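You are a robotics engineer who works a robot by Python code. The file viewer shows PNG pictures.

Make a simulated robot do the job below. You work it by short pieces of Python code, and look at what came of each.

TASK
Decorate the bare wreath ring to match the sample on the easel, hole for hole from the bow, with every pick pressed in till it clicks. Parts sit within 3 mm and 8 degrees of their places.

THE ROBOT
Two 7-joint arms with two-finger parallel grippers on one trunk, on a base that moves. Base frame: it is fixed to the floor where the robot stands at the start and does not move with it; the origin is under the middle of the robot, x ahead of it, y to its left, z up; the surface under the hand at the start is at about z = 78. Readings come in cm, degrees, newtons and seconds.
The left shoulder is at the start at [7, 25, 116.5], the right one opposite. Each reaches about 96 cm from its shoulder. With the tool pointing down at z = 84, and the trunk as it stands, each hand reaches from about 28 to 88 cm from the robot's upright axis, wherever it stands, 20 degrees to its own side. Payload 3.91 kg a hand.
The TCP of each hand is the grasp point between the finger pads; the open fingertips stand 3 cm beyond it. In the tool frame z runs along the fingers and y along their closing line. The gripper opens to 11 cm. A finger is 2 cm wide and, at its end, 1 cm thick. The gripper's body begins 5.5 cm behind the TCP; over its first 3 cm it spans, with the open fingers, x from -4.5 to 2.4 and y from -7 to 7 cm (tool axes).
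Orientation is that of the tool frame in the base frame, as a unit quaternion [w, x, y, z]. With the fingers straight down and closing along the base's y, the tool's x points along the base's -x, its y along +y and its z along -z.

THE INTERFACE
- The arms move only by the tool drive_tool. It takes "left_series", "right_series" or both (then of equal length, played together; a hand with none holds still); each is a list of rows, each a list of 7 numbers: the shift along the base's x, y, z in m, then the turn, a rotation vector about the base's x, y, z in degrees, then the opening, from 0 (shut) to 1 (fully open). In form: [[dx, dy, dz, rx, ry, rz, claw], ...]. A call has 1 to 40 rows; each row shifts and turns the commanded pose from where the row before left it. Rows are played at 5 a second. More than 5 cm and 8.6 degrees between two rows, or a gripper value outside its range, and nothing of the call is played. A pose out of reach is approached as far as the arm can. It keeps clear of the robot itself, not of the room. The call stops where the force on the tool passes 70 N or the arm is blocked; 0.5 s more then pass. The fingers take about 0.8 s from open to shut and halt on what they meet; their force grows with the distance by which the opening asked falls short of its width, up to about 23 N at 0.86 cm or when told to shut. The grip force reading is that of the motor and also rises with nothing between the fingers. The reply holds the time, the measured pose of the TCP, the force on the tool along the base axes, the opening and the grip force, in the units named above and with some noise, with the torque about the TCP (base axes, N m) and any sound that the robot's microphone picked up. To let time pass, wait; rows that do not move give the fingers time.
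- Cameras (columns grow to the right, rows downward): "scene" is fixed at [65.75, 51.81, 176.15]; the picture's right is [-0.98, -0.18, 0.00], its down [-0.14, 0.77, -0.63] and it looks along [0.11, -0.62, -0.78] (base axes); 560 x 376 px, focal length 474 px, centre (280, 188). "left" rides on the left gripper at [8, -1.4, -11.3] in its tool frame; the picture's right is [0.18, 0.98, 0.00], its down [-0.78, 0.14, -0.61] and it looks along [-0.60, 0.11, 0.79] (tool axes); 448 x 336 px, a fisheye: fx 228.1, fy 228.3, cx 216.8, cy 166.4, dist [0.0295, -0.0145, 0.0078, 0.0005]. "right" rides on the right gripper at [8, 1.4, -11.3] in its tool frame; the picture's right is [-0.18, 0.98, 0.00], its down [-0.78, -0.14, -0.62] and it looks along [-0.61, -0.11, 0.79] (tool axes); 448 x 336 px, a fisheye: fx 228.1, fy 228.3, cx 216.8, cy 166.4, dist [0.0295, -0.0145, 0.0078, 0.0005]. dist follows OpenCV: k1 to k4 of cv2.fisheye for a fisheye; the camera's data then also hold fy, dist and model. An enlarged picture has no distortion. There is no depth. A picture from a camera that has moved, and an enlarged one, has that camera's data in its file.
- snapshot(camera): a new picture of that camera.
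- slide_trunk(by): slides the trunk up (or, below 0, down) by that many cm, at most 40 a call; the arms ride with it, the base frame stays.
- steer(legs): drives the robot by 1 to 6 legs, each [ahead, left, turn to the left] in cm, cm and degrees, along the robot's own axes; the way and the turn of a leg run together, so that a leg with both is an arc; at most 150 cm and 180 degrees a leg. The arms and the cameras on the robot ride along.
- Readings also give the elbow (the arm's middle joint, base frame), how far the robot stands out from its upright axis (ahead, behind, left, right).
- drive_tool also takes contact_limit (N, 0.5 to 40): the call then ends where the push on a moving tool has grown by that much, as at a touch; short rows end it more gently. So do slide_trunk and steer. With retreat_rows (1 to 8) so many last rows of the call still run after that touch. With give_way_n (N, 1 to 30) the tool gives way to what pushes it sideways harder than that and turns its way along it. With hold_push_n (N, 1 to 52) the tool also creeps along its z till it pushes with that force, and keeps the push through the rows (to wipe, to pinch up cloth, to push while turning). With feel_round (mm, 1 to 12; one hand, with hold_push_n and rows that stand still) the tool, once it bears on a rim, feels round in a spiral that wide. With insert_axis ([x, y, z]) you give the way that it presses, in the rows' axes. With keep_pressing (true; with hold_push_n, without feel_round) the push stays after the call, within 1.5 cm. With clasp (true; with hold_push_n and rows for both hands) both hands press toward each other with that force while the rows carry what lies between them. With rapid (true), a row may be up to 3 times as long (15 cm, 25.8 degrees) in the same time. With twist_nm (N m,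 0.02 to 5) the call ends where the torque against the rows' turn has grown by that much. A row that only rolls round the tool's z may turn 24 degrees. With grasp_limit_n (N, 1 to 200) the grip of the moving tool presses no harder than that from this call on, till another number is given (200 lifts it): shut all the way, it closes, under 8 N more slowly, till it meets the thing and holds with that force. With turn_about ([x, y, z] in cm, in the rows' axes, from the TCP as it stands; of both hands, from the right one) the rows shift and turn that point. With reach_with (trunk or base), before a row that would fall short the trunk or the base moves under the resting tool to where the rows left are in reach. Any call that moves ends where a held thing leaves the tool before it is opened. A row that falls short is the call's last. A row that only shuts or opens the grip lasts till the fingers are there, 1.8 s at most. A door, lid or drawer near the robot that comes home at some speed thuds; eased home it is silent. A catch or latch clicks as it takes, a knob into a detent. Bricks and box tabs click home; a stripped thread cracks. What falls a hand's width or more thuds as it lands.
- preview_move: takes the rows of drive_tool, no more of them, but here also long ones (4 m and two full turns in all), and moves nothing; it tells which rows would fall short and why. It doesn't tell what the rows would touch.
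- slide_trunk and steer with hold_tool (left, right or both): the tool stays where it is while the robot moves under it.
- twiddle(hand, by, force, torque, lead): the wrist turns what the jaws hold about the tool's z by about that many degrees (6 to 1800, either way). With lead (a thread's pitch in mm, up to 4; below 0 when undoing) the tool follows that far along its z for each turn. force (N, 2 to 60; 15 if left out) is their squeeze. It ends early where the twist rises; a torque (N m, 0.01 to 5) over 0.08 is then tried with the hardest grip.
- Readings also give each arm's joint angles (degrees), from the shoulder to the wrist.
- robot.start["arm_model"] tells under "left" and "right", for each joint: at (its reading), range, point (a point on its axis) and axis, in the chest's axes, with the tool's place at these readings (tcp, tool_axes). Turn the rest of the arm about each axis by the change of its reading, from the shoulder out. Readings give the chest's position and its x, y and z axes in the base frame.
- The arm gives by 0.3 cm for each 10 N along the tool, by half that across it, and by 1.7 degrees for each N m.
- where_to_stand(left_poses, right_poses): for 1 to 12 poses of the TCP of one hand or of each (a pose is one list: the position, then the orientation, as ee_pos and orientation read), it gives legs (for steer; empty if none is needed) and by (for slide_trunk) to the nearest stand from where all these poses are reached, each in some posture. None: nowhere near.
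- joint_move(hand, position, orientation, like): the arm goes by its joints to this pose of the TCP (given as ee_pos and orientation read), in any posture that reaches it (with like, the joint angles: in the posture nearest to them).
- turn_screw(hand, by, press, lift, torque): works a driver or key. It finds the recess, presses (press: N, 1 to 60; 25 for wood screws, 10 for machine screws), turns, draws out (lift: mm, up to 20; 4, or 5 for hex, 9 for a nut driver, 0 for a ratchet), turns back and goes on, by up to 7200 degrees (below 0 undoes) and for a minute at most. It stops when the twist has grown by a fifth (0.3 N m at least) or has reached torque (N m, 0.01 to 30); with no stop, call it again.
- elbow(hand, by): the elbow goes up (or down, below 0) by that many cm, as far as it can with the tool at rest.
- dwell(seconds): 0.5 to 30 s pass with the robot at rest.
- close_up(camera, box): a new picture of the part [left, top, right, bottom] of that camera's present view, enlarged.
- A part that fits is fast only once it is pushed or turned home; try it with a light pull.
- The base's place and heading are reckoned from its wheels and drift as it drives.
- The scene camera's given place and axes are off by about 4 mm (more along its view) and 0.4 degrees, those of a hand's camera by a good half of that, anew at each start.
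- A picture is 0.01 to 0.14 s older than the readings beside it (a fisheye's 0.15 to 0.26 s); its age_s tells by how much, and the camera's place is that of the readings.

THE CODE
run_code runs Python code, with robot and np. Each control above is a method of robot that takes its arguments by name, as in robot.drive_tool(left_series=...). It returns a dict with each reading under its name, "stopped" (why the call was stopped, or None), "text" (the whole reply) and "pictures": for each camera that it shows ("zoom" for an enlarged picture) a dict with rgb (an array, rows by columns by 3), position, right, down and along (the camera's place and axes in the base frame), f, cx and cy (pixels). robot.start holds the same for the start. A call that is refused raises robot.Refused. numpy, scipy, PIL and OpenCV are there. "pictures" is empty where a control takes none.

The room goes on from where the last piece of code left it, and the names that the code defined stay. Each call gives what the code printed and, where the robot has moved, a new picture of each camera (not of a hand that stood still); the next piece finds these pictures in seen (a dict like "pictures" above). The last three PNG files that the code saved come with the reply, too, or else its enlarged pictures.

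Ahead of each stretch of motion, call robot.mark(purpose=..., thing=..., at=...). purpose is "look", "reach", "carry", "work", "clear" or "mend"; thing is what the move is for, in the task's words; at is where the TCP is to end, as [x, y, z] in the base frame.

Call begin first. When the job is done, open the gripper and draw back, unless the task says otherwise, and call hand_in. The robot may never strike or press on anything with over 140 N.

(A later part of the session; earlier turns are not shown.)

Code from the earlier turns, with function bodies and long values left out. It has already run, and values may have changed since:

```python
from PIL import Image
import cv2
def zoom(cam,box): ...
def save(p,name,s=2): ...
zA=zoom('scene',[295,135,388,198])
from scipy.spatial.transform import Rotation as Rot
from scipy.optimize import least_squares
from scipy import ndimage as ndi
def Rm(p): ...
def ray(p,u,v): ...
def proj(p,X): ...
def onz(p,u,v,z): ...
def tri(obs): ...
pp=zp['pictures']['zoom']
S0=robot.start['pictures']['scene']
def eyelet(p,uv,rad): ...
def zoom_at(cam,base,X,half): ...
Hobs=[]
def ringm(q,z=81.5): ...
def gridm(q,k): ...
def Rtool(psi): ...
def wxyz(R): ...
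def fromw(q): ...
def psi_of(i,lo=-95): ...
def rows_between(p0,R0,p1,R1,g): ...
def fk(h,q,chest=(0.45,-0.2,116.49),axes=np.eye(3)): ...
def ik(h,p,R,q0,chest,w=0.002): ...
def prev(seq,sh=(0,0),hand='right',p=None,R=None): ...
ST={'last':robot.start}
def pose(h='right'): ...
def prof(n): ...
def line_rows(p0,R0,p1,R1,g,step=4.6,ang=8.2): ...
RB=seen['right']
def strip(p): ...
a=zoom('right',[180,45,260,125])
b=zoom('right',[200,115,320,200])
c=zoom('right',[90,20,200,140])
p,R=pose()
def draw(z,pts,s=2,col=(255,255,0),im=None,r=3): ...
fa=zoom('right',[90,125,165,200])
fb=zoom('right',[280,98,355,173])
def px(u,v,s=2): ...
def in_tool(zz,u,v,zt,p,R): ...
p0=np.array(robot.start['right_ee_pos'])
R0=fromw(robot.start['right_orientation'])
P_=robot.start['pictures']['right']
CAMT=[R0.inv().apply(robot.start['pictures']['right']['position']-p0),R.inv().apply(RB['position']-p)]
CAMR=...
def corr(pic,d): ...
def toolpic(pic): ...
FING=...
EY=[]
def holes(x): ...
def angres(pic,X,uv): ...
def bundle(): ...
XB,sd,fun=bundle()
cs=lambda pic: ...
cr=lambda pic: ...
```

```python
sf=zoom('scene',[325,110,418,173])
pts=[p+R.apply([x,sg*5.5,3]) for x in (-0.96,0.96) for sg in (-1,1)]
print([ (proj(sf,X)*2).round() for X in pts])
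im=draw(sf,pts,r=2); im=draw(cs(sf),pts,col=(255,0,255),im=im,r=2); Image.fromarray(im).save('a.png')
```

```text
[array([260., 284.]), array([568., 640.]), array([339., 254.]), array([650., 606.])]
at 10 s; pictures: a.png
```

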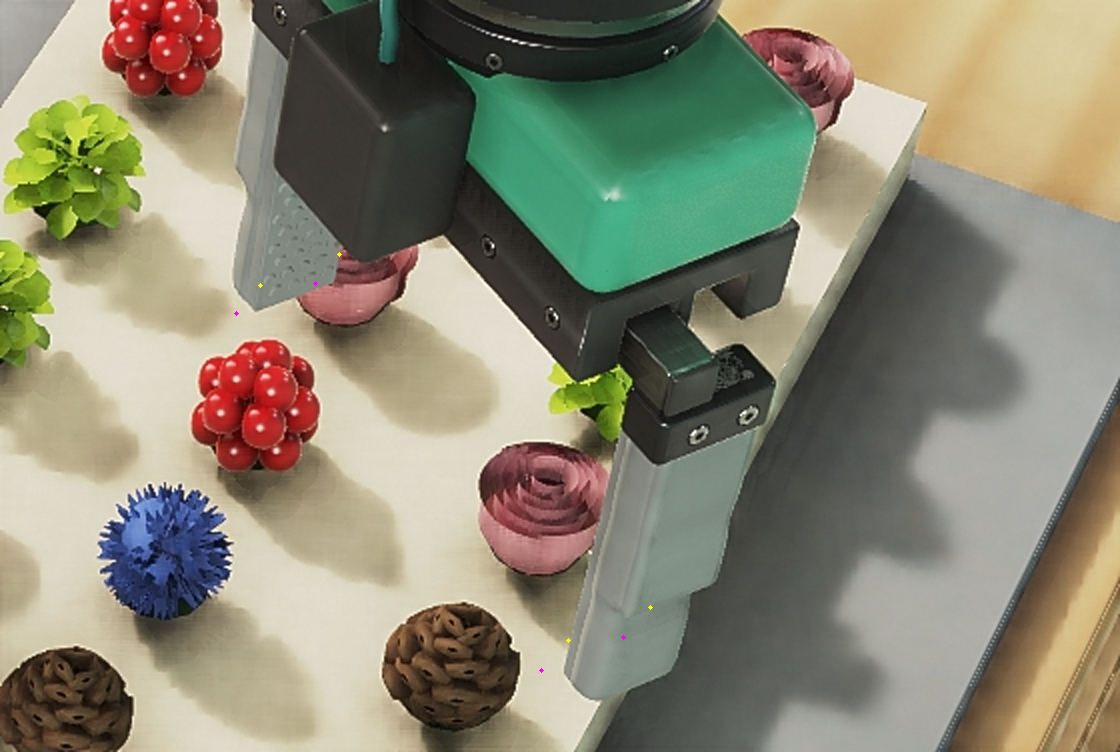

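```python
def tool_from_cam(pic):
    Rt=Rot.from_matrix(Rm(pic).T)*CAMR.mean().inv(); return pic['position']-Rt.apply(np.mean(CAMT,0)),Rt
pt,Rt=tool_from_cam(a)
SF=[(strip(sf),px(*uv),pt,Rt,s) for uv,s in (((257,311),(-1,-1)),((335,282),(1,-1)),((565,672),(-1,1)))]
PTS={'corner':[('s',strip(zA),px(785,720),.05),('r',strip(a),px(760,397),.04)],
     'corner2':[('s',strip(pp),(111,256),.1),('r',strip(fa),px(760,518),.04)],
     'blue':[('s',strip(zA),px(524,253),.05),('r',strip(c),px(514,608),.05)]}
def bundle(verbose=False):
    names=list(PTS)
    X0=[tri([(o[1],*o[2]) for o in PTS[n]])[0] for n in names]
    def f(x):
        H=holes(x); res=[x[0:3]/0.6,x[3:6]/0.5,x[6:9]/0.2,x[9:12]/0.25,[(x[17]-0.96)/0.05,(x[18]-5.5)/0.04]]
        for i,(pic,u,v) in enumerate(Hobs): res.append(angres(corr(pic,x[0:6]),H[i],(u,v))/0.03)
        for pic,i,uv in EY: res.append(angres(corr(pic,x[6:12]),H[i],uv)/0.04)
        for pic,uv,s in FING: res.append(angres(corr(toolpic(pic),x[6:12]),np.array([s[0]*x[17],s[1]*x[18],3]),uv)/0.05)
        for pic,uv,pt,Rt,s in SF: res.append(angres(corr(pic,x[0:6]),pt+Rt.apply([s[0]*x[17],s[1]*x[18],3]),uv)/0.06)
        for j,n in enumerate(names):
            for cam,pic,uv,sg in PTS[n]: res.append(angres(corr(pic,x[0:6] if cam=='s' else x[6:12]),x[19+3*j:22+3*j],uv)/sg)
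        return np.concatenate(res)
    r=least_squares(f,np.r_[np.zeros(12),76.3,-9.2,81.5,128,12.45,1,5.5,np.ravel(X0)])
    sd=np.sqrt(np.diag(np.linalg.inv(r.jac.T@r.jac)))
    print('scene',r.x[:6],'hand',r.x[6:12],'\nring',r.x[12:19],'sd',sd[12:17],'max res',np.abs(r.fun).max(),'chi2',(r.fun**2).sum(),len(r.fun)-len(r.x))
    for j,n in enumerate(names): print(n,r.x[19+3*j:22+3*j])
    if verbose: print(r.fun[:14],'\n',r.fun[50:])
    return r.x
XB=bundle(True)
```

```text
scene [-0.06 -0.14 -0.31  0.08  0.13 -0.55] hand [-0.01  0.05  0.14 -0.41 -0.36 -0.08] 
ring [ 75.99  -9.31  81.96 128.38  12.47   0.94   5.48] sd [0.1  0.1  0.1  0.18 0.06] max res 2.134510067621899 chi2 26.08327186524904 56
corner [ 58.9  -25.41  81.27]
corner2 [ 78.   -31.45  81.44]
blue [ 65.94 -36.42  82.78]
[-0.1  -0.24 -0.52  0.16  0.26 -1.09 -0.04  0.25  0.68 -1.63 -1.44 -0.32 -0.35 -0.43] 
 [ 0.76 -0.98 -0.07 -0.18 -0.32  0.59 -0.44  0.7   0.17  0.11 -0.21 -0.89  0.81 -0.56  0.85 -0.27 -0.31  0.   -0.47 -0.01 -2.13 -1.25  1.53  0.68 -0.83  0.83
 -0.16 -0.26  0.09 -0.07  0.55  0.61 -0.57  0.47]
at 10 s; pictures: none, as the robot has not moved
```

```python
LOG=[]
def drive(rows,**kw):
    r=robot.drive_tool(right_series=[[float(x) for x in row] for row in rows],**kw); ST['last']=r; LOG.append({k:v for k,v in r.items() if k!='pictures'})
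    return r
def brief(r):
    p_,R_=np.array(r['right_ee_pos']),fromw(r['right_orientation']); zz=R_.apply([0,0,1]); yy=R_.apply([0,1,0])
    extra=[l for l in r['text'].split('\n') if not l.startswith(('left_','right_','t:','trunk','robot x','stands','chest'))]
    print('t',r['t'],'p',p_,'psi %.1f'%(np.degrees(np.arctan2(yy[1],yy[0]))-90),'tilt',np.degrees(zz[:2]),'F',r['right_contact_force'],'w',r['right_grip_width'],'gf',r['right_gripper_force'],'stop',r['stopped'],extra)
robot.mark(purpose='reach',thing='red berry pick',at=[60.85,-29.2,85])
p,R=pose()
r=drive(line_rows(p,R,[60.85,-29.2,89],Rtool(38),4.2/11,step=2.7)); brief(r); print(r['text']); print(r['pictures'].keys())
p,R=pose(); RC=robot.snapshot(camera='right')['pictures']['right']; print(R.inv().apply(RC['position']-p),RC['position'],r['pictures']['right']['position'])
```

```text
t 10.9 p [ 61.08 -29.27  88.67] psi 38.1 tilt [-0.11 -0.04] F [-0.4, -0.2, 0.2] w 4.21 gf 0.1 stop None ["right joints allow a turn about the tool's z of: [150.0, -190.0]"]
t: 10.9
left_ee_pos: [57.52, 40.12, 105.03]
left_orientation: [-0.001, -0.002, 1.0, 0.001]
left_contact_force: [0.3, -0.3, 0.1]
left_wrist_torque: [0.01, -0.03, 0.01]
left_grip_width: 11.01
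left_gripper_force: 0.0
left_joint angles: [84.7, 82.0, -70.9, 126.5, -82.3, 101.6, -134.8]
left_elbow: [30.3, 64.47, 116.33]
right_ee_pos: [61.08, -29.27, 88.67]
right_orientation: [-0.001, -0.326, 0.945, 0.0]
right_contact_force: [-0.4, -0.2, 0.2]
right_wrist_torque: [-0.01, 0.0, 0.03]
right_grip_width: 4.21
right_gripper_force: 0.1
right_joint angles: [70.4, 64.9, -82.2, 125.2, 77.5, -86.5, 22.1]
right_elbow: [40.87, -60.53, 110.28]
right joints allow a turn about the tool's z of: [150.0, -190.0]
trunk travel left (down, up): [-60.1, 33.9]
robot x, y, heading: [16.17, -0.29, 0.2]
stands out: [50.5, 29.0, 71.9, 67.7]
chest position: [16.22, 0.02, 116.55]
chest axes: [[1.0, 0.0027, -0.0028], [-0.0027, 1.0, -0.0003], [0.0028, 0.0003, 1.0]]
dict_keys([])
Traceback (most recent call last):
  File "code24", line 13, in <module>
    p,R=pose(); RC=robot.snapshot(camera='right')['pictures']['right']; print(R.inv().apply(RC['position']-p),RC['position'],r['pictures']['right']['position'])
                                                                                                                             ~~~~~~~~~~~~~^^^^^^^^^
KeyError: 'right'
at 11 s; pictures: scene, right, left
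```

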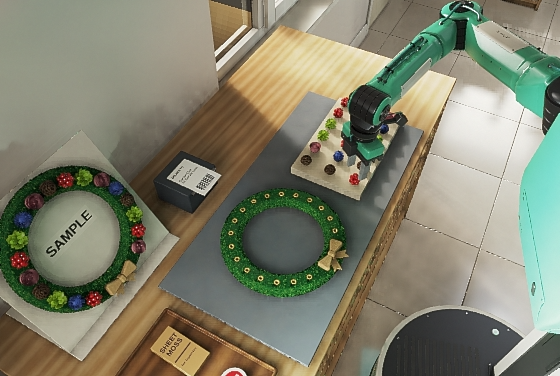

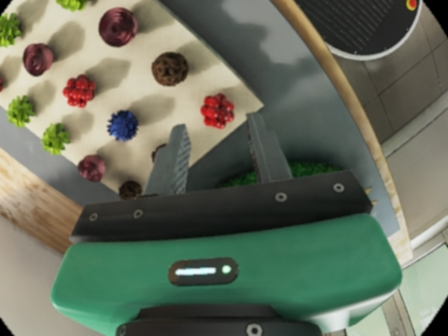

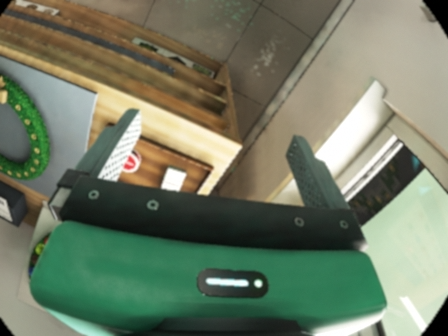

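```python
p,R=pose(); RC=robot.snapshot(camera='right')['pictures']['right']; print(R.inv().apply(RC['position']-p),RC['position'],seen['right']['position'])
a2=zoom('right',[165,70,285,190]); c2=zoom('right',[95,40,200,150]); sf2=zoom('scene',[315,140,408,203])
pts=[p+R.apply([x,sg*2.1,3]) for x in (-0.96,0.96) for sg in (-1,1)]
Image.fromarray(draw(a2,pts,r=2)).save('a.png'); save(c2,'b.png'); Image.fromarray(draw(sf2,pts,r=2)).save('c.png')
print([(proj(a2,X)*2).round() for X in pts],[(proj(sf2,X)*2).round() for X in pts])
```

```text
[  7.9    1.44 -11.34] [ 54.   -33.   100.03] [ 54.   -33.   100.03]
[array([206., 589.]), array([592., 529.]), array([159., 432.]), array([573., 363.])] [array([409., 303.]), array([518., 436.]), array([485., 272.]), array([595., 404.])]
at 11 s; pictures: a.png, b.png, c.png
```

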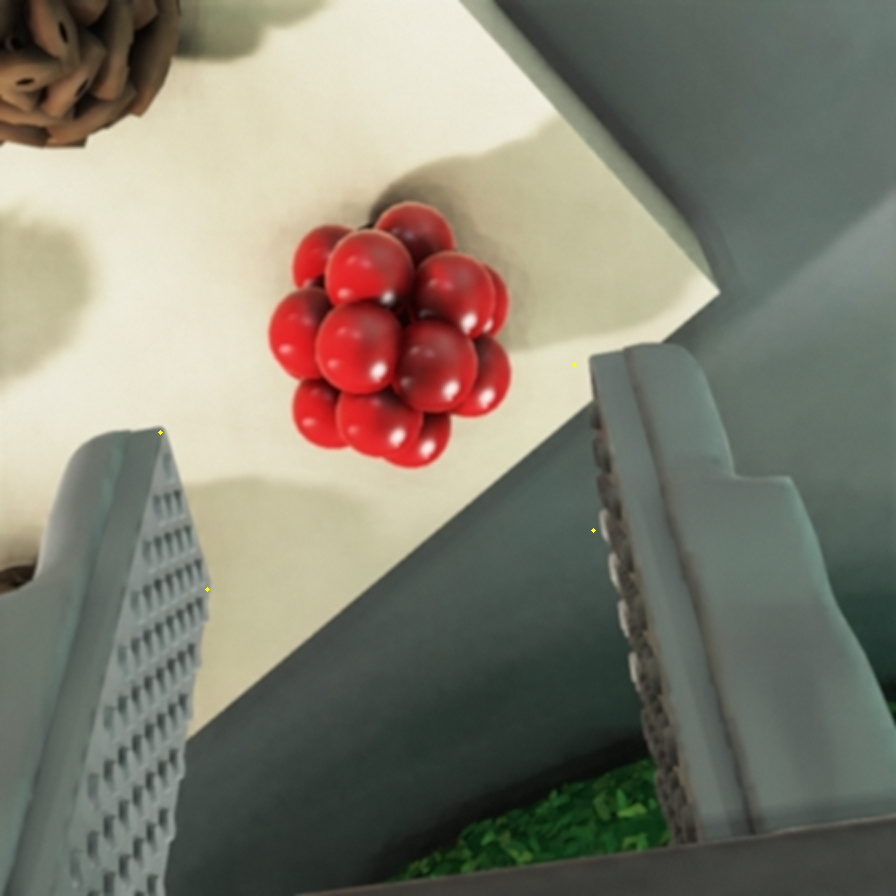

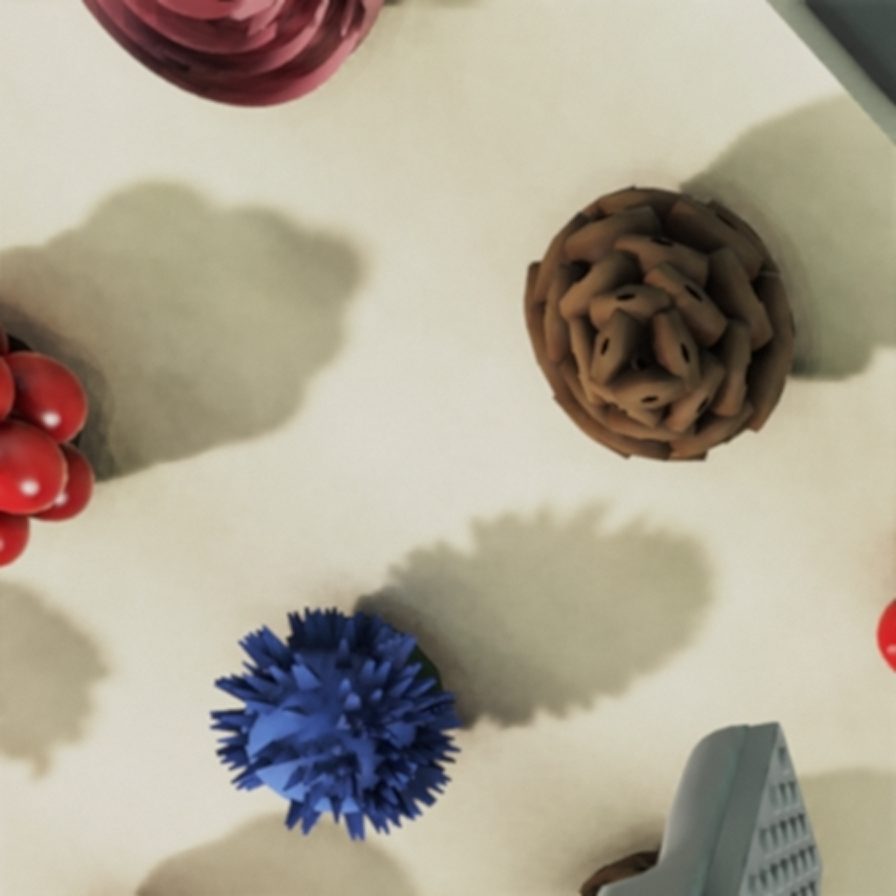

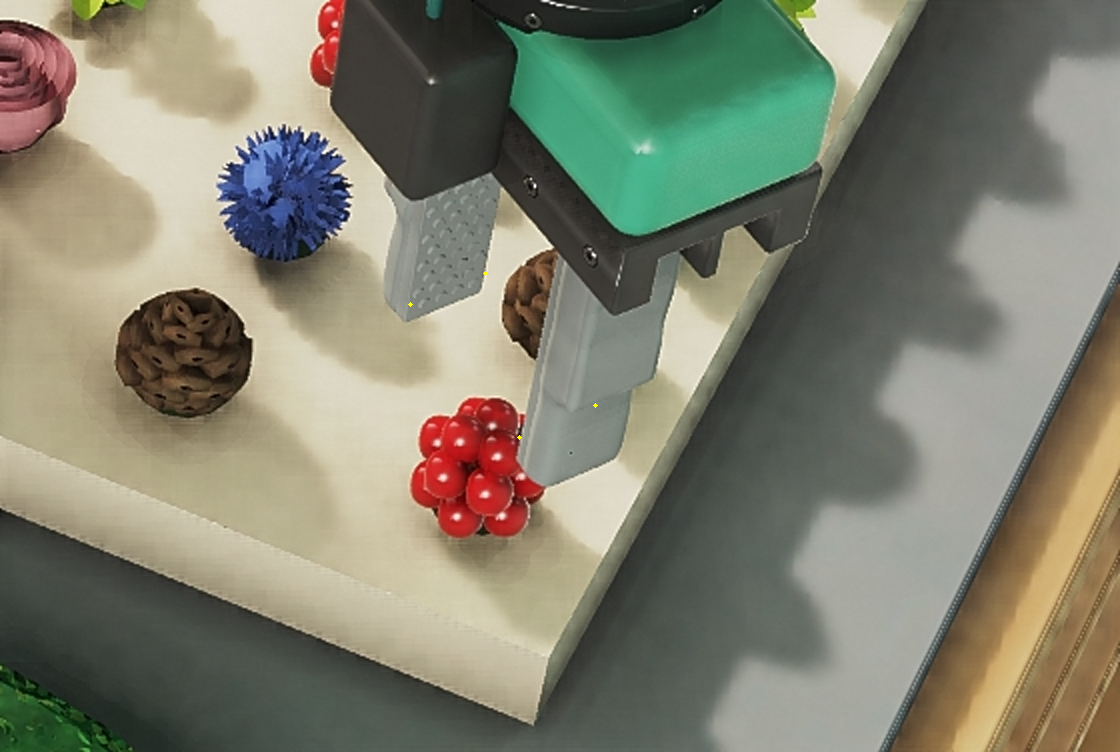

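```python
CAMT=[CAMT[0],R.inv().apply(RC['position']-p),np.array([8,1.4,-11.3]),np.array([8,1.4,-11.3])]
CAMR=Rot.concatenate([CAMR,R.inv()*Rot.from_matrix(Rm(RC).T)])
FING=[(strip(zz),px(*uv),X) for zz,uv,X in ((fa,(641,134),(1,-5.5)),(fa,(741,357),(-1,-5.5)),(fb,(150,210),(1,5.5)),(fb,(141,442),(-1,5.5)),(a2,(162,427),(1,-2.1)),(a2,(211,586),(-1,-2.1)),(a2,(590,357),(1,2.1)))]
pt,Rt=tool_from_cam(RC); print(pt,p)
SF=[(strip(sf2),px(*uv),pt,Rt,s) for uv,s in (((406,322),(-1,-2.1)),((481,291),(1,-2.1)),((518,458),(-1,2.1)))]
EYRB=EY; EY=[]
PTS={'corner':[('s',strip(sf2),px(548,658),.05),('r',strip(a2),px(719,293),.04),('b',strip(a),px(760,397),.04)],
     'corner2':[('s',strip(pp),(111,256),.1),('b',strip(fa),px(760,518),.04)],
     'blue':[('s',strip(zA),px(524,253),.05),('r',strip(c2),px(335,724),.05),('b',strip(c),px(514,608),.05)],
     'cone':[('s',strip(zA),px(809,368),.1),('r',strip(c2),px(659,323),.1),('b',strip(c),px(731,335),.1)],
     'conetip':[('s',strip(zA),px(820,322),.15),('r',strip(c2),px(640,362),.04)],
     'red':[('s',strip(zA),px(718,528),.1),('r',strip(a2),px(390,335),.1),('b',strip(a),px(403,430),.1)]}
def bundle(verbose=False):
    names=list(PTS)
    X0=[tri([(o[1],*o[2]) for o in PTS[n]])[0] for n in names]
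    def cam(k,pic,x):
        if k=='s': return corr(pic,x[0:6])
        q=corr(pic,x[6:12])
        if k=='b': q['position']=q['position']+x[19:22]
        return q
    def tip(s,x): return np.array([s[0]*x[17],s[1]+np.sign(s[1])*x[18],3])
    def f(x):
        H=holes(x); res=[x[0:3]/0.6,x[3:6]/0.5,x[6:9]/0.2,x[9:12]/0.25,[(x[17]-0.96)/0.05,x[18]/0.06],x[19:22]/0.3]
        for i,(pic,u,v) in enumerate(Hobs): res.append(angres(corr(pic,x[0:6]),H[i],(u,v))/0.03)
        for pic,i,uv in EY: res.append(angres(cam('r',pic,x),H[i],uv)/0.04)
        for pic,i,uv in EYRB: res.append(angres(cam('b',pic,x),H[i],uv)/0.05)
        for pic,uv,s in FING: res.append(angres(corr(toolpic(pic),x[6:12]),tip(s,x),uv)/0.06)
        for pic,uv,pt,Rt,s in SF: res.append(angres(corr(pic,x[0:6]),pt+Rt.apply(tip(s,x)),uv)/0.06)
        for j,n in enumerate(names):
            for k,pic,uv,sg in PTS[n]: res.append(angres(cam(k,pic,x),x[22+3*j:25+3*j],uv)/sg)
        return np.concatenate(res)
    r=least_squares(f,np.r_[np.zeros(12),76.3,-9.2,81.5,128,12.45,1,0,0,0,0,np.ravel(X0)])
    sd=np.sqrt(np.diag(np.linalg.inv(r.jac.T@r.jac)))
    print('scene',r.x[:6],'hand',r.x[6:12],'sway',r.x[19:22],'\nring',r.x[12:19],'sd',sd[12:17],'max res',np.abs(r.fun).max(),'chi2',(r.fun**2).sum(),len(r.fun)-len(r.x))
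    for j,n in enumerate(names): print(n,r.x[22+3*j:25+3*j])
    if verbose: print(r.fun[:17],'\n',r.fun[53:])
    return r.x
XB=bundle(True)
```

```text
[ 61.11 -29.2   88.72] [ 61.08 -29.27  88.67]
scene [-0.22 -0.01  0.06  0.12  0.14 -0.36] hand [-0.03  0.12 -0.03 -0.08 -0.08 -0.03] sway [ 0.51 -0.06 -0.47] 
ring [ 76.19  -9.43  81.69 128.21  12.46   0.96   0.05] sd [0.1  0.11 0.08 0.21 0.06] max res 1.7156184043928278 chi2 13.635344493689542 73
corner [ 59.12 -25.5   81.04]
corner2 [ 78.1  -31.48  81.2 ]
blue [ 66.1  -36.39  82.62]
cone [ 59.49 -34.32  82.42]
conetip [ 59.44 -34.22  84.01]
red [ 61.05 -29.25  82.47]
[-0.36 -0.02  0.1   0.24  0.27 -0.72 -0.14  0.6  -0.16 -0.31 -0.32 -0.12  0.02  0.78  1.72 -0.2  -1.56] 
 [-0.   -0.5  -0.14 -0.21  0.07  0.24  0.21  0.33  0.3   0.14 -0.07 -0.44  0.16 -0.28  0.14  0.1   0.63  0.08  0.2  -0.26 -0.31  0.02 -0.32 -0.48 -0.03 -0.4
 -0.59 -0.21  0.08  0.11  0.49  0.16 -0.56 -0.1   0.17  0.27 -0.1   0.07  0.13  0.36 -0.88  0.1   0.61  0.06  0.36  0.26 -0.34  0.14  0.05  0.12  0.43  0.36
 -0.1   0.09  0.51  0.36 -0.23  0.33 -0.21  0.08]
at 11 s; pictures: none, as the robot has not moved
```

```python
qgrid=np.array([61.06,-29.26,-17.5,5.27,6.98]); Hm=holes(XB)
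CMD={'p':np.array([61.09,-29.24,88.69]),'R':Rtool(38.05)}
def go(rows,**kw):
    r=drive(rows,**kw)
    if r['stopped'] is None:
        for row in rows:
            CMD['p']=CMD['p']+100*np.array(row[:3]); CMD['R']=Rot.from_rotvec(np.radians(row[3:6]))*CMD['R']
    brief(r); return r
G=4.1/11
d=(np.array([61.06,-29.26,84.7])-CMD['p'])/100
r=go([[d[0],d[1],d[2]*0.45,0,0,0,G],[0,0,d[2]*0.35,0,0,0,G],[0,0,d[2]*0.2,0,0,0,G],[0,0,0,0,0,0,G],[0,0,0,0,0,0,0]])
g1=zoom('right',[165,90,285,210]); save(g1,'a.png')
if r['stopped'] is None and 2.3<r['right_grip_width']<3.4 and np.linalg.norm(r['right_contact_force'])<12:
    robot.mark(purpose='carry',thing='red berry pick',at=[*map(float,Hm[0][:2]),85.3])
    r=go([[0,0,0.008,0,0,0,0],[0,0,0.016,0,0,0,0],[0,0,0.024,0,0,0,0],[0,0,0.017,0,0,0,0]])
    g2=zoom('right',[165,90,285,210]); save(g2,'b.png'); p,R=pose(); g3=zoom_at('scene',S0,p-[0,0,5],(46,31)); save(g3,'c.png')
```

```text
t 12.6 p [ 61.01 -29.24  84.7 ] psi 38.1 tilt [-0.22 -0.07] F [0.1, 0.2, 1.2] w 2.83 gf 23.3 stop None ["right joints allow a turn about the tool's z of: [150.0, -190.0]"]
t 13.9 p [ 60.95 -29.26  91.31] psi 38.1 tilt [-0.22 -0.07] F [0.9, -0.6, 0.4] w 2.83 gf 22.3 stop None ["right joints allow a turn about the tool's z of: [150.0, -190.0]"]
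at 14 s; pictures: scene, right, a.png, b.png, c.png
```

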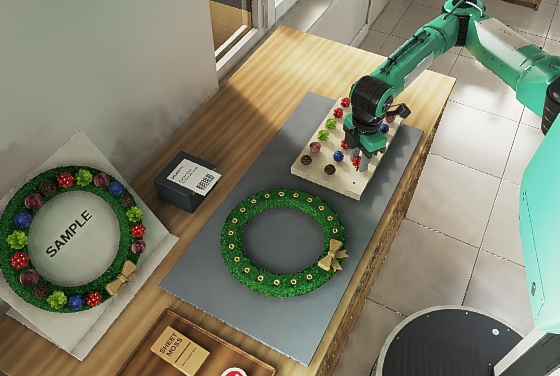

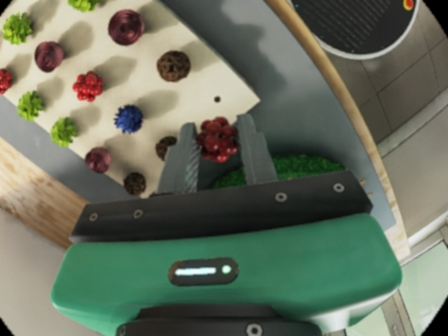

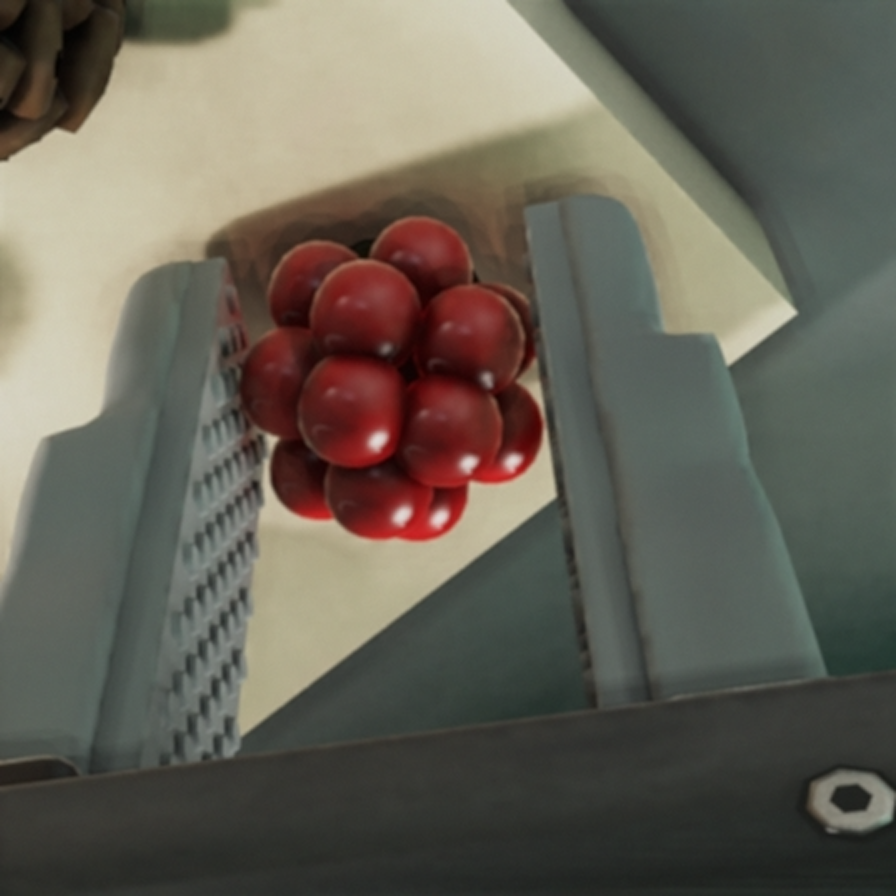

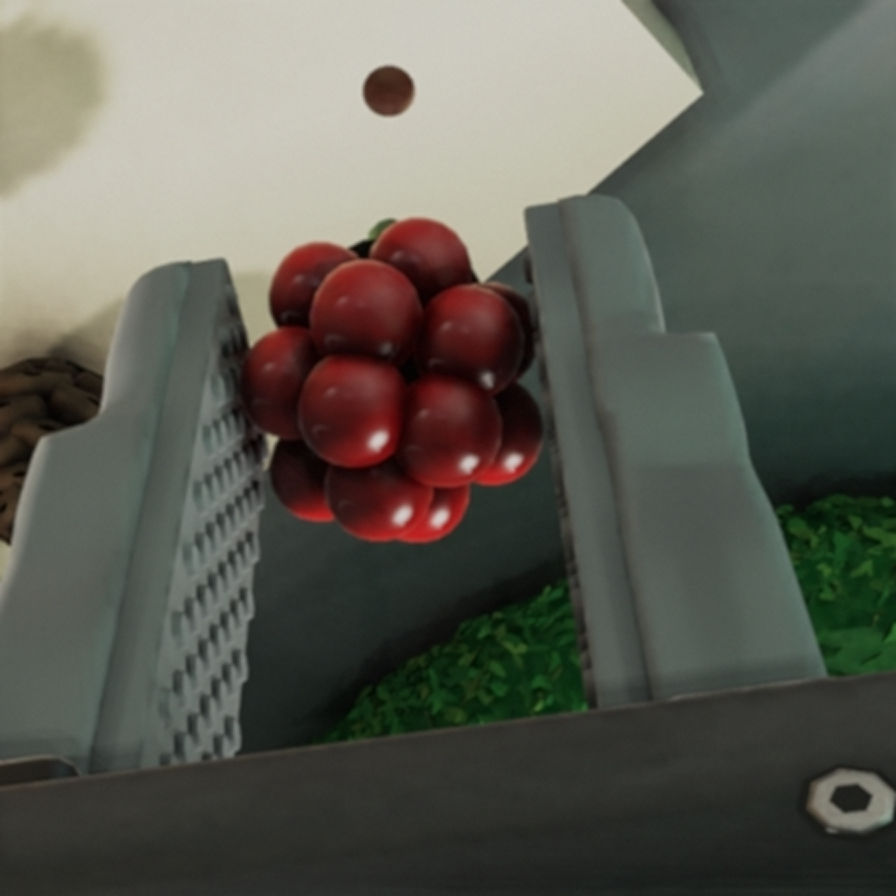

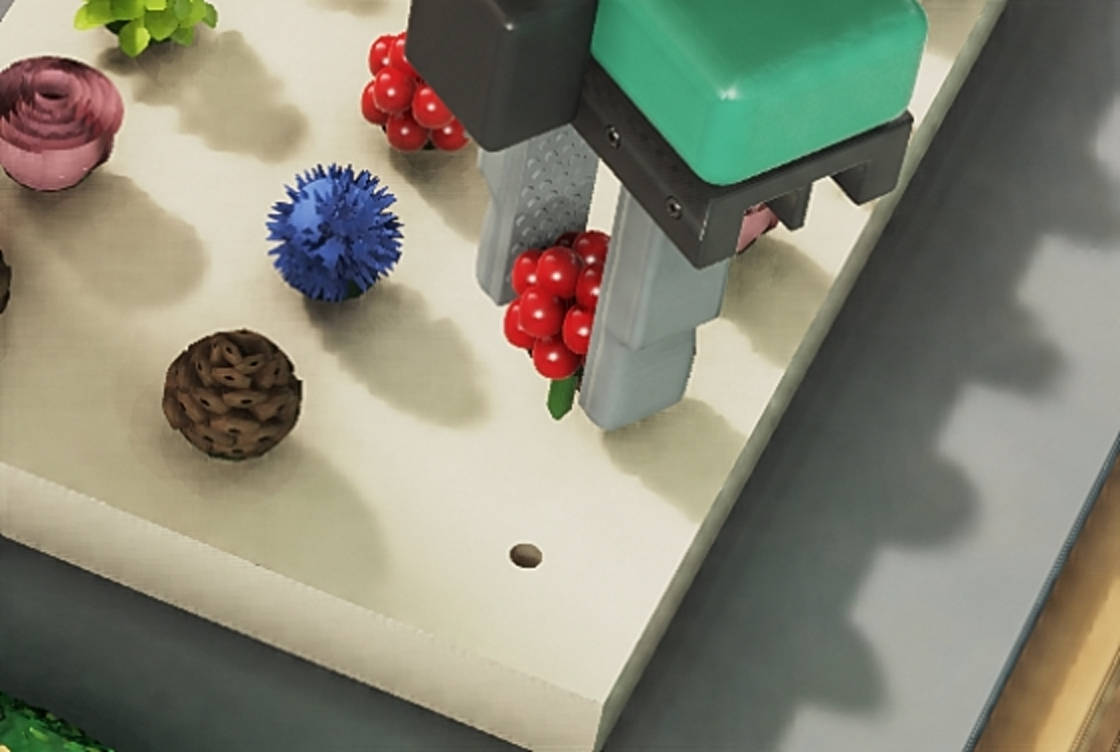

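```python
PTS['bh00']=[('s',strip(g3),px(525.5,556),.04),('r',strip(g2),px(388.5,91),.04)]
PTS['corner']+=[('r',strip(g1),px(797,312),.04),('r',strip(g2),px(703,93),.04)]
CAMT.append(R.inv().apply(g2['position']-p)); CAMR=Rot.concatenate([CAMR,R.inv()*Rot.from_matrix(Rm(g2).T)]); print(CAMT[-1])
XB=bundle(); Hm=holes(XB)
pt,Rt=tool_from_cam(g2); print(pt,p)
T,e=tri([(cs(g3),*px(557,420)),(cr(g2),*px(388,236))]); print('tip',T,e,Rt.inv().apply(T-pt))
for zt in (5,5.5,6,6.5): print(zt,(proj(cs(g3),pt+Rt.apply([0,0,zt]))*2+.5).round(),(proj(cr(g2),pt+Rt.apply([0,0,zt]))*2+.5).round())
```

```text
[  7.93   1.53 -11.1 ]
scene [-0.22  0.02 -0.25  0.13  0.12 -0.38] hand [-0.04  0.23 -0.03  0.24 -0.14 -0.02] sway [ 0.49  0.04 -0.25] 
ring [ 76.22  -9.33  81.75 128.23  12.48   0.96   0.04] sd [0.1  0.1  0.08 0.21 0.06] max res 4.277543112642402 chi2 63.09473208435974 78
corner [ 59.1  -25.39  81.13]
corner2 [ 78.15 -31.45  81.24]
blue [ 66.13 -36.4   82.63]
cone [ 59.49 -34.32  82.43]
conetip [ 59.46 -34.25  84.02]
red [ 61.06 -29.23  82.48]
bh00 [ 61.09 -29.05  81.29]
[ 60.9  -29.16  91.15] [ 60.95 -29.26  91.31]
tip [ 61.04 -29.06  85.78] [0.05, 0.05] [-0.18 -0.02  5.37]
5 [565. 405.] [390. 232.]
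5.5 [562. 420.] [390. 213.]
6 [559. 436.] [390. 194.]
6.5 [556. 452.] [390. 176.]
at 14 s; pictures: none, as the robot has not moved
```

```python
h2=zoom('right',[165,90,285,210]); h3=zoom_at('scene',S0,p-[0,0,5],(46,31)); save(h2,'a.png'); save(h3,'b.png')
print(g2['position'],h2['position'],g2['age_s'],h2['age_s'],R.inv().apply(h2['position']-p))
def darkblob(z,uv,rad):
    im=z['rgb'].astype(float).mean(2); yy,xx=np.mgrid[:im.shape[0],:im.shape[1]]; win=(xx-uv[0])**2+(yy-uv[1])**2<rad**2
    if win.sum()<20: return None
    hi=np.percentile(im[win],85); lo=np.percentile(im[win],2); m=win&(im<hi-0.3*(hi-lo)); lab,n=ndi.label(m)
    if n==0: return None
    k=np.argmax(ndi.sum(m,lab,range(1,n+1)))+1; pts=np.argwhere(ndi.binary_fill_holes(lab==k))[:,::-1]
    return pts.mean(0),2*np.sqrt(len(pts)/np.pi)
print(darkblob(g2,(194,45),25),darkblob(h2,(194,45),25),darkblob(h3,(262,278),16))
```

```text
[ 53.81 -32.93 102.44] [ 53.81 -32.93 102.44] 0.255 0.255 [  7.93   1.53 -11.1 ]
(array([193.83,  45.06]), np.float64(26.05065598682386)) (array([193.8 ,  45.06]), np.float64(26.026206750102993)) (array([262.5, 277.5]), np.float64(14.183506197980657))
at 14 s; pictures: a.png, b.png
```

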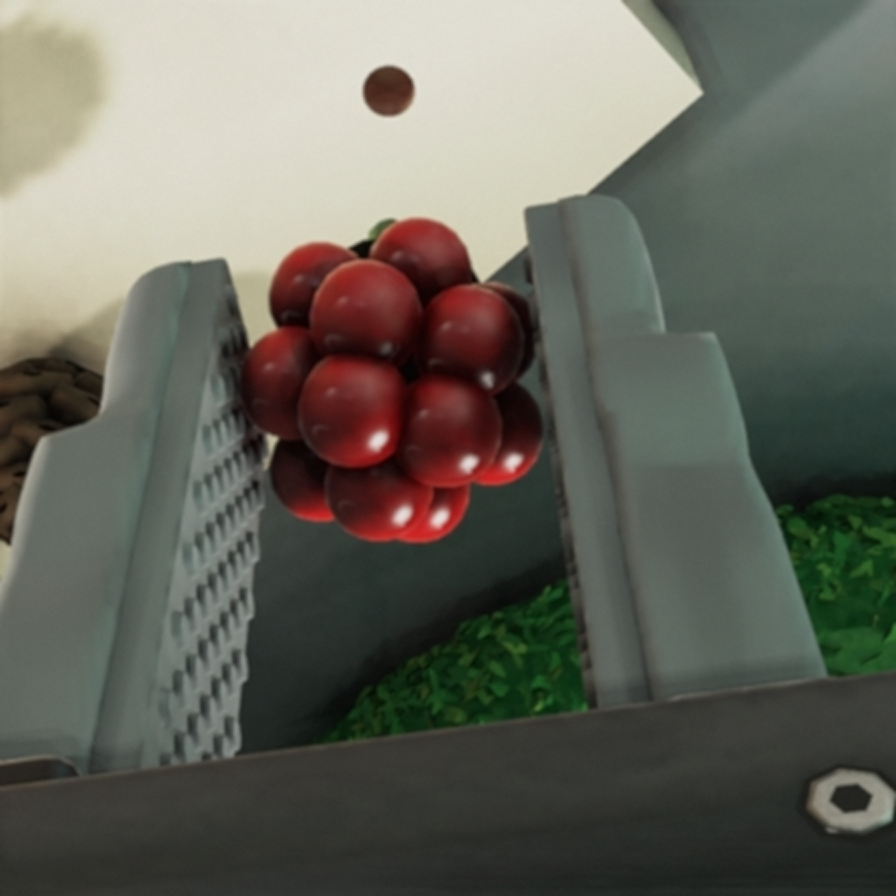

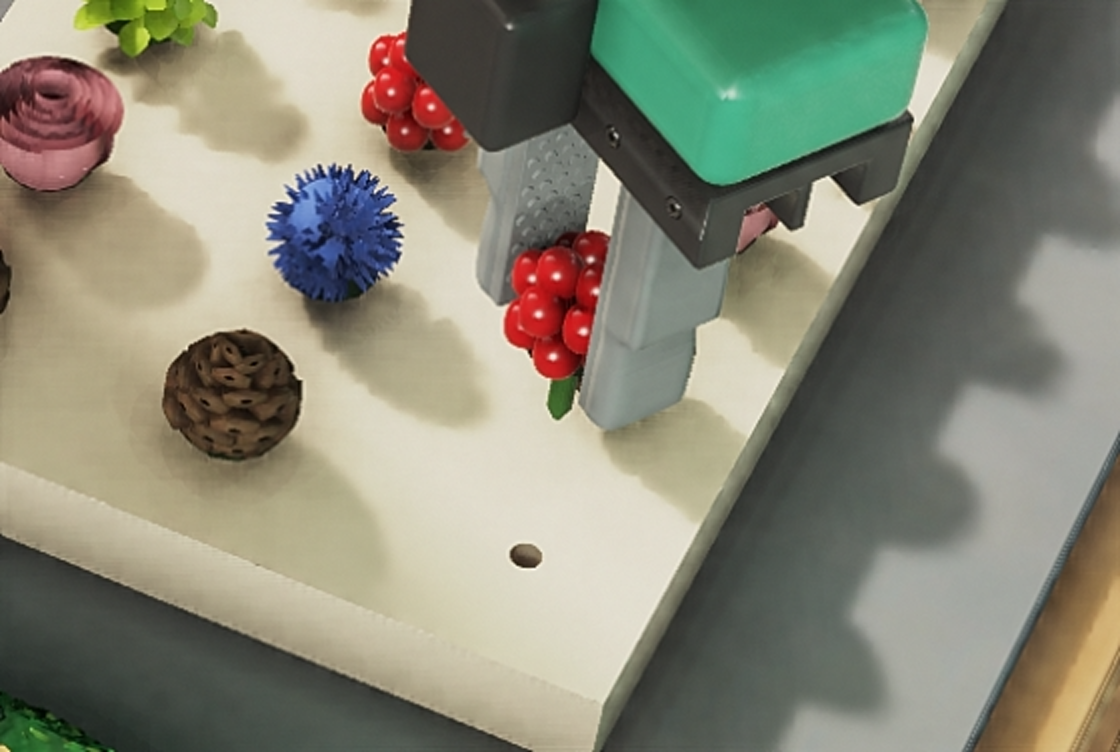

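```python
def rest(t=0.5):
    r=robot.dwell(seconds=t); ST['last']=r; return r
r=rest(); brief(r); p,R=pose()
h2=zoom('right',[165,90,285,210]); h3=zoom_at('scene',S0,p-[0,0,5],(46,31))
print(h2['position'],h2['age_s'],R.inv().apply(h2['position']-p),darkblob(h2,(194,45),25),CMD['p'])
save(h2,'a.png');save(h3,'b.png')
```

```text
t 14.4 p [ 60.94 -29.26  91.28] psi 38.1 tilt [-0.22 -0.07] F [0.9, -0.2, 0.6] w 2.83 gf 23.3 stop None []
[ 53.8  -32.92 102.41] 0.233 [  7.92   1.54 -11.1 ] (array([193.52,  40.62]), np.float64(25.854414729132053)) [ 61.06 -29.26  91.2 ]
at 14 s; pictures: scene, a.png, b.png
```

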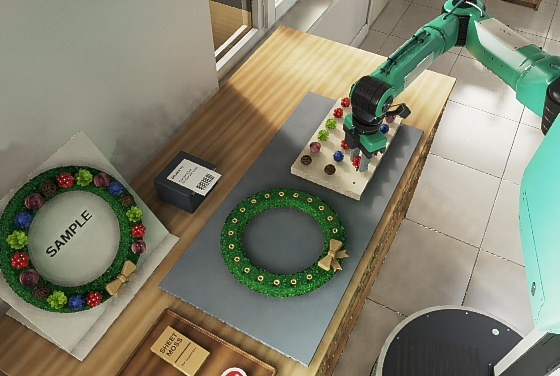

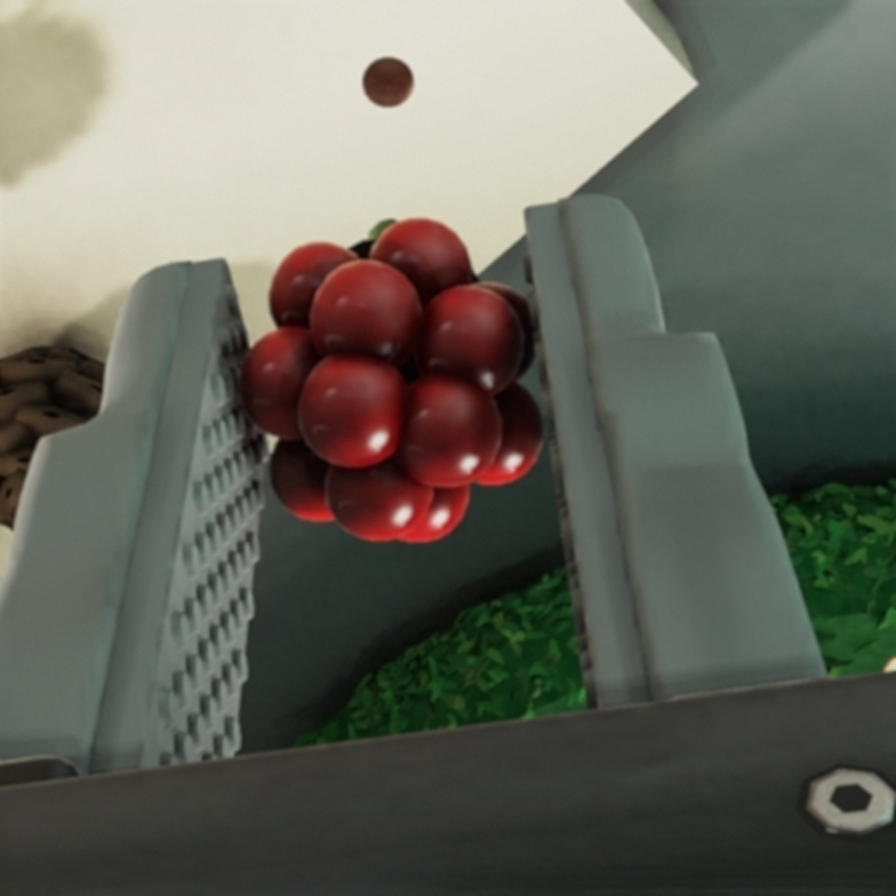

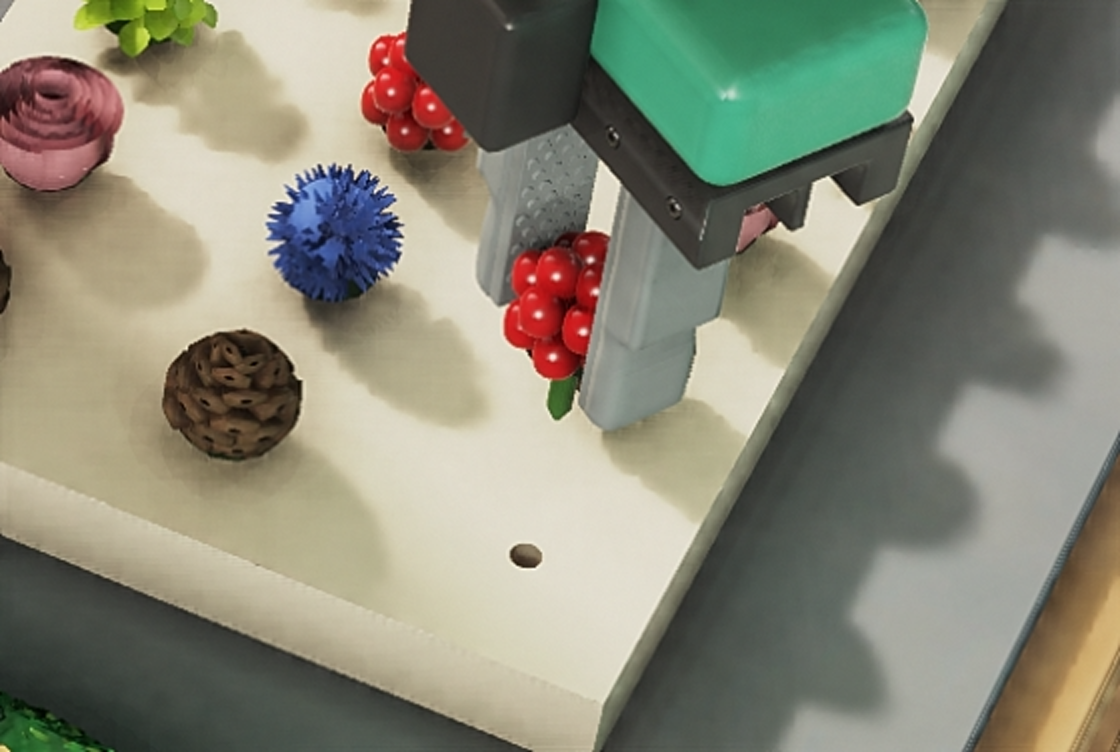

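```python
PTS['bh00']=[('s',strip(h3),px(525.5,556),.04),('r',strip(h2),(193.52,40.62),.04)]
PTS['corner']=[('s',strip(sf2),px(548,658),.05),('b',strip(a),px(760,397),.04),('r',strip(g1),px(797,312),.04),('r',strip(h2),px(698,83),.04)]
for n in ('blue','cone','conetip','red'): PTS[n]=[(k,pic,uv,sg*3 if k=='r' else sg) for k,pic,uv,sg in PTS[n]]
XB=bundle(); Hm=holes(XB)
def arch(p0,p1,R0,R1,zc,z0,z1,g0,g1,v0=1.2,v1=0.9,acc=1.3,vmax=4.7,gs=(0.15,0.7)):
    """straight up to z0, rounded over at zc, straight down from z1"""
    p0=np.array(p0,float);p1=np.array(p1,float); D=np.linalg.norm((p1-p0)[:2]); u=np.r_[(p1-p0)[:2]/max(D,1e-6),0]; rr=min(5,D/2)
    t=np.linspace(0,1,40)[:,None]; bez=lambda A,B,C:(1-t)**2*A+2*t*(1-t)*B+t**2*C
    A=np.r_[p0[:2],max(z0,p0[2])];B=np.r_[p0[:2],max(zc,p0[2])];C=np.r_[p1[:2],zc];E=np.r_[p1[:2],max(z1,p1[2])]
    pts=np.vstack([p0,bez(A,B,B+u*rr),bez(C-u*rr,C,E),p1]); s=np.r_[0,np.cumsum(np.linalg.norm(np.diff(pts,axis=0),axis=1)+1e-9)]
    rv=np.degrees((R1*R0.inv()).as_rotvec()); sa,sb=s[1],s[-2]; L=s[-1]
    fr=lambda x:np.clip((x-sa)/(sb-sa),0,1)
    vm=min(vmax,8.3*(sb-sa)/max(np.linalg.norm(rv),1e-6))
    S=[0.]
    while S[-1]<L:
        x=S[-1]; S.append(x+min(vm,np.sqrt(v0**2+2*acc*x),np.sqrt(v1**2+2*acc*0.6*max(L-x-0.8,0))))
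    S=np.interp(np.linspace(0,np.interp(L,S,np.arange(len(S))),len(S)),np.arange(len(S)),S)
    P=np.array([np.interp(S,s,pts[:,k]) for k in range(3)]).T; F=fr(S)
    return [[*((P[k+1]-P[k])/100),*(rv*(F[k+1]-F[k])),g0+(g1-g0)*np.clip((F[k+1]-gs[0])/(gs[1]-gs[0]),0,1)] for k in range(len(S)-1)]
still=lambda g,n=2:[[0,0,0,0,0,0,g]]*n
rows=arch(CMD['p'],[*Hm[0][:2],88.7],CMD['R'],Rtool(38.2),91.6,91.2,89.5,0,0); print(np.cumsum(np.array(rows)[:,:3],0)*100+CMD['p'])
r=go(rows+still(0,2)); p,R=pose()
k1=zoom('right',[165,80,285,200]); k3=zoom_at('scene',S0,Hm[0]+[0,0,2],(46,31)); save(k1,'a.png'); save(k3,'b.png'); print(tool_from_cam(k1)[0],R.inv().apply(k1['position']-p))
```

```text
scene [-0.26  0.02 -0.38  0.12  0.13 -0.37] hand [-0.05  0.16  0.03  0.01 -0.11 -0.03] sway [ 0.41  0.03 -0.19] 
ring [ 76.21  -9.28  81.79 128.22  12.49   0.96   0.03] sd [0.1  0.1  0.08 0.21 0.06] max res 1.3595692504304 chi2 12.879095918786637 76
corner [ 59.07 -25.37  81.15]
corner2 [ 78.14 -31.4   81.3 ]
blue [ 66.12 -36.36  82.69]
cone [ 59.48 -34.27  82.49]
conetip [ 59.47 -34.23  84.07]
red [ 61.05 -29.17  82.56]
bh00 [ 61.04 -29.09  81.22]
[[ 61.32 -28.23  91.48]
 [ 61.79 -26.33  91.58]
 [ 62.49 -23.54  91.6 ]
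 [ 63.42 -19.8   91.6 ]
 [ 64.47 -15.59  91.6 ]
 [ 65.54 -11.28  91.6 ]
 [ 66.56  -7.2   91.6 ]
 [ 67.44  -3.69  91.59]
 [ 68.11  -0.97  91.19]
 [ 68.47   0.47  89.95]
 [ 68.49   0.53  88.7 ]]
t 17.3 p [68.53  0.77 88.81] psi 38.1 tilt [ 0.04 -0.11] F [0.1, -0.4, -0.4] w 2.83 gf 22.9 stop None ["right joints allow a turn about the tool's z of: [140.0, -210.0]"]
[68.44  0.63 88.8 ] [  8.12   1.35 -11.25]
at 17 s; pictures: scene, right, a.png, b.png
```

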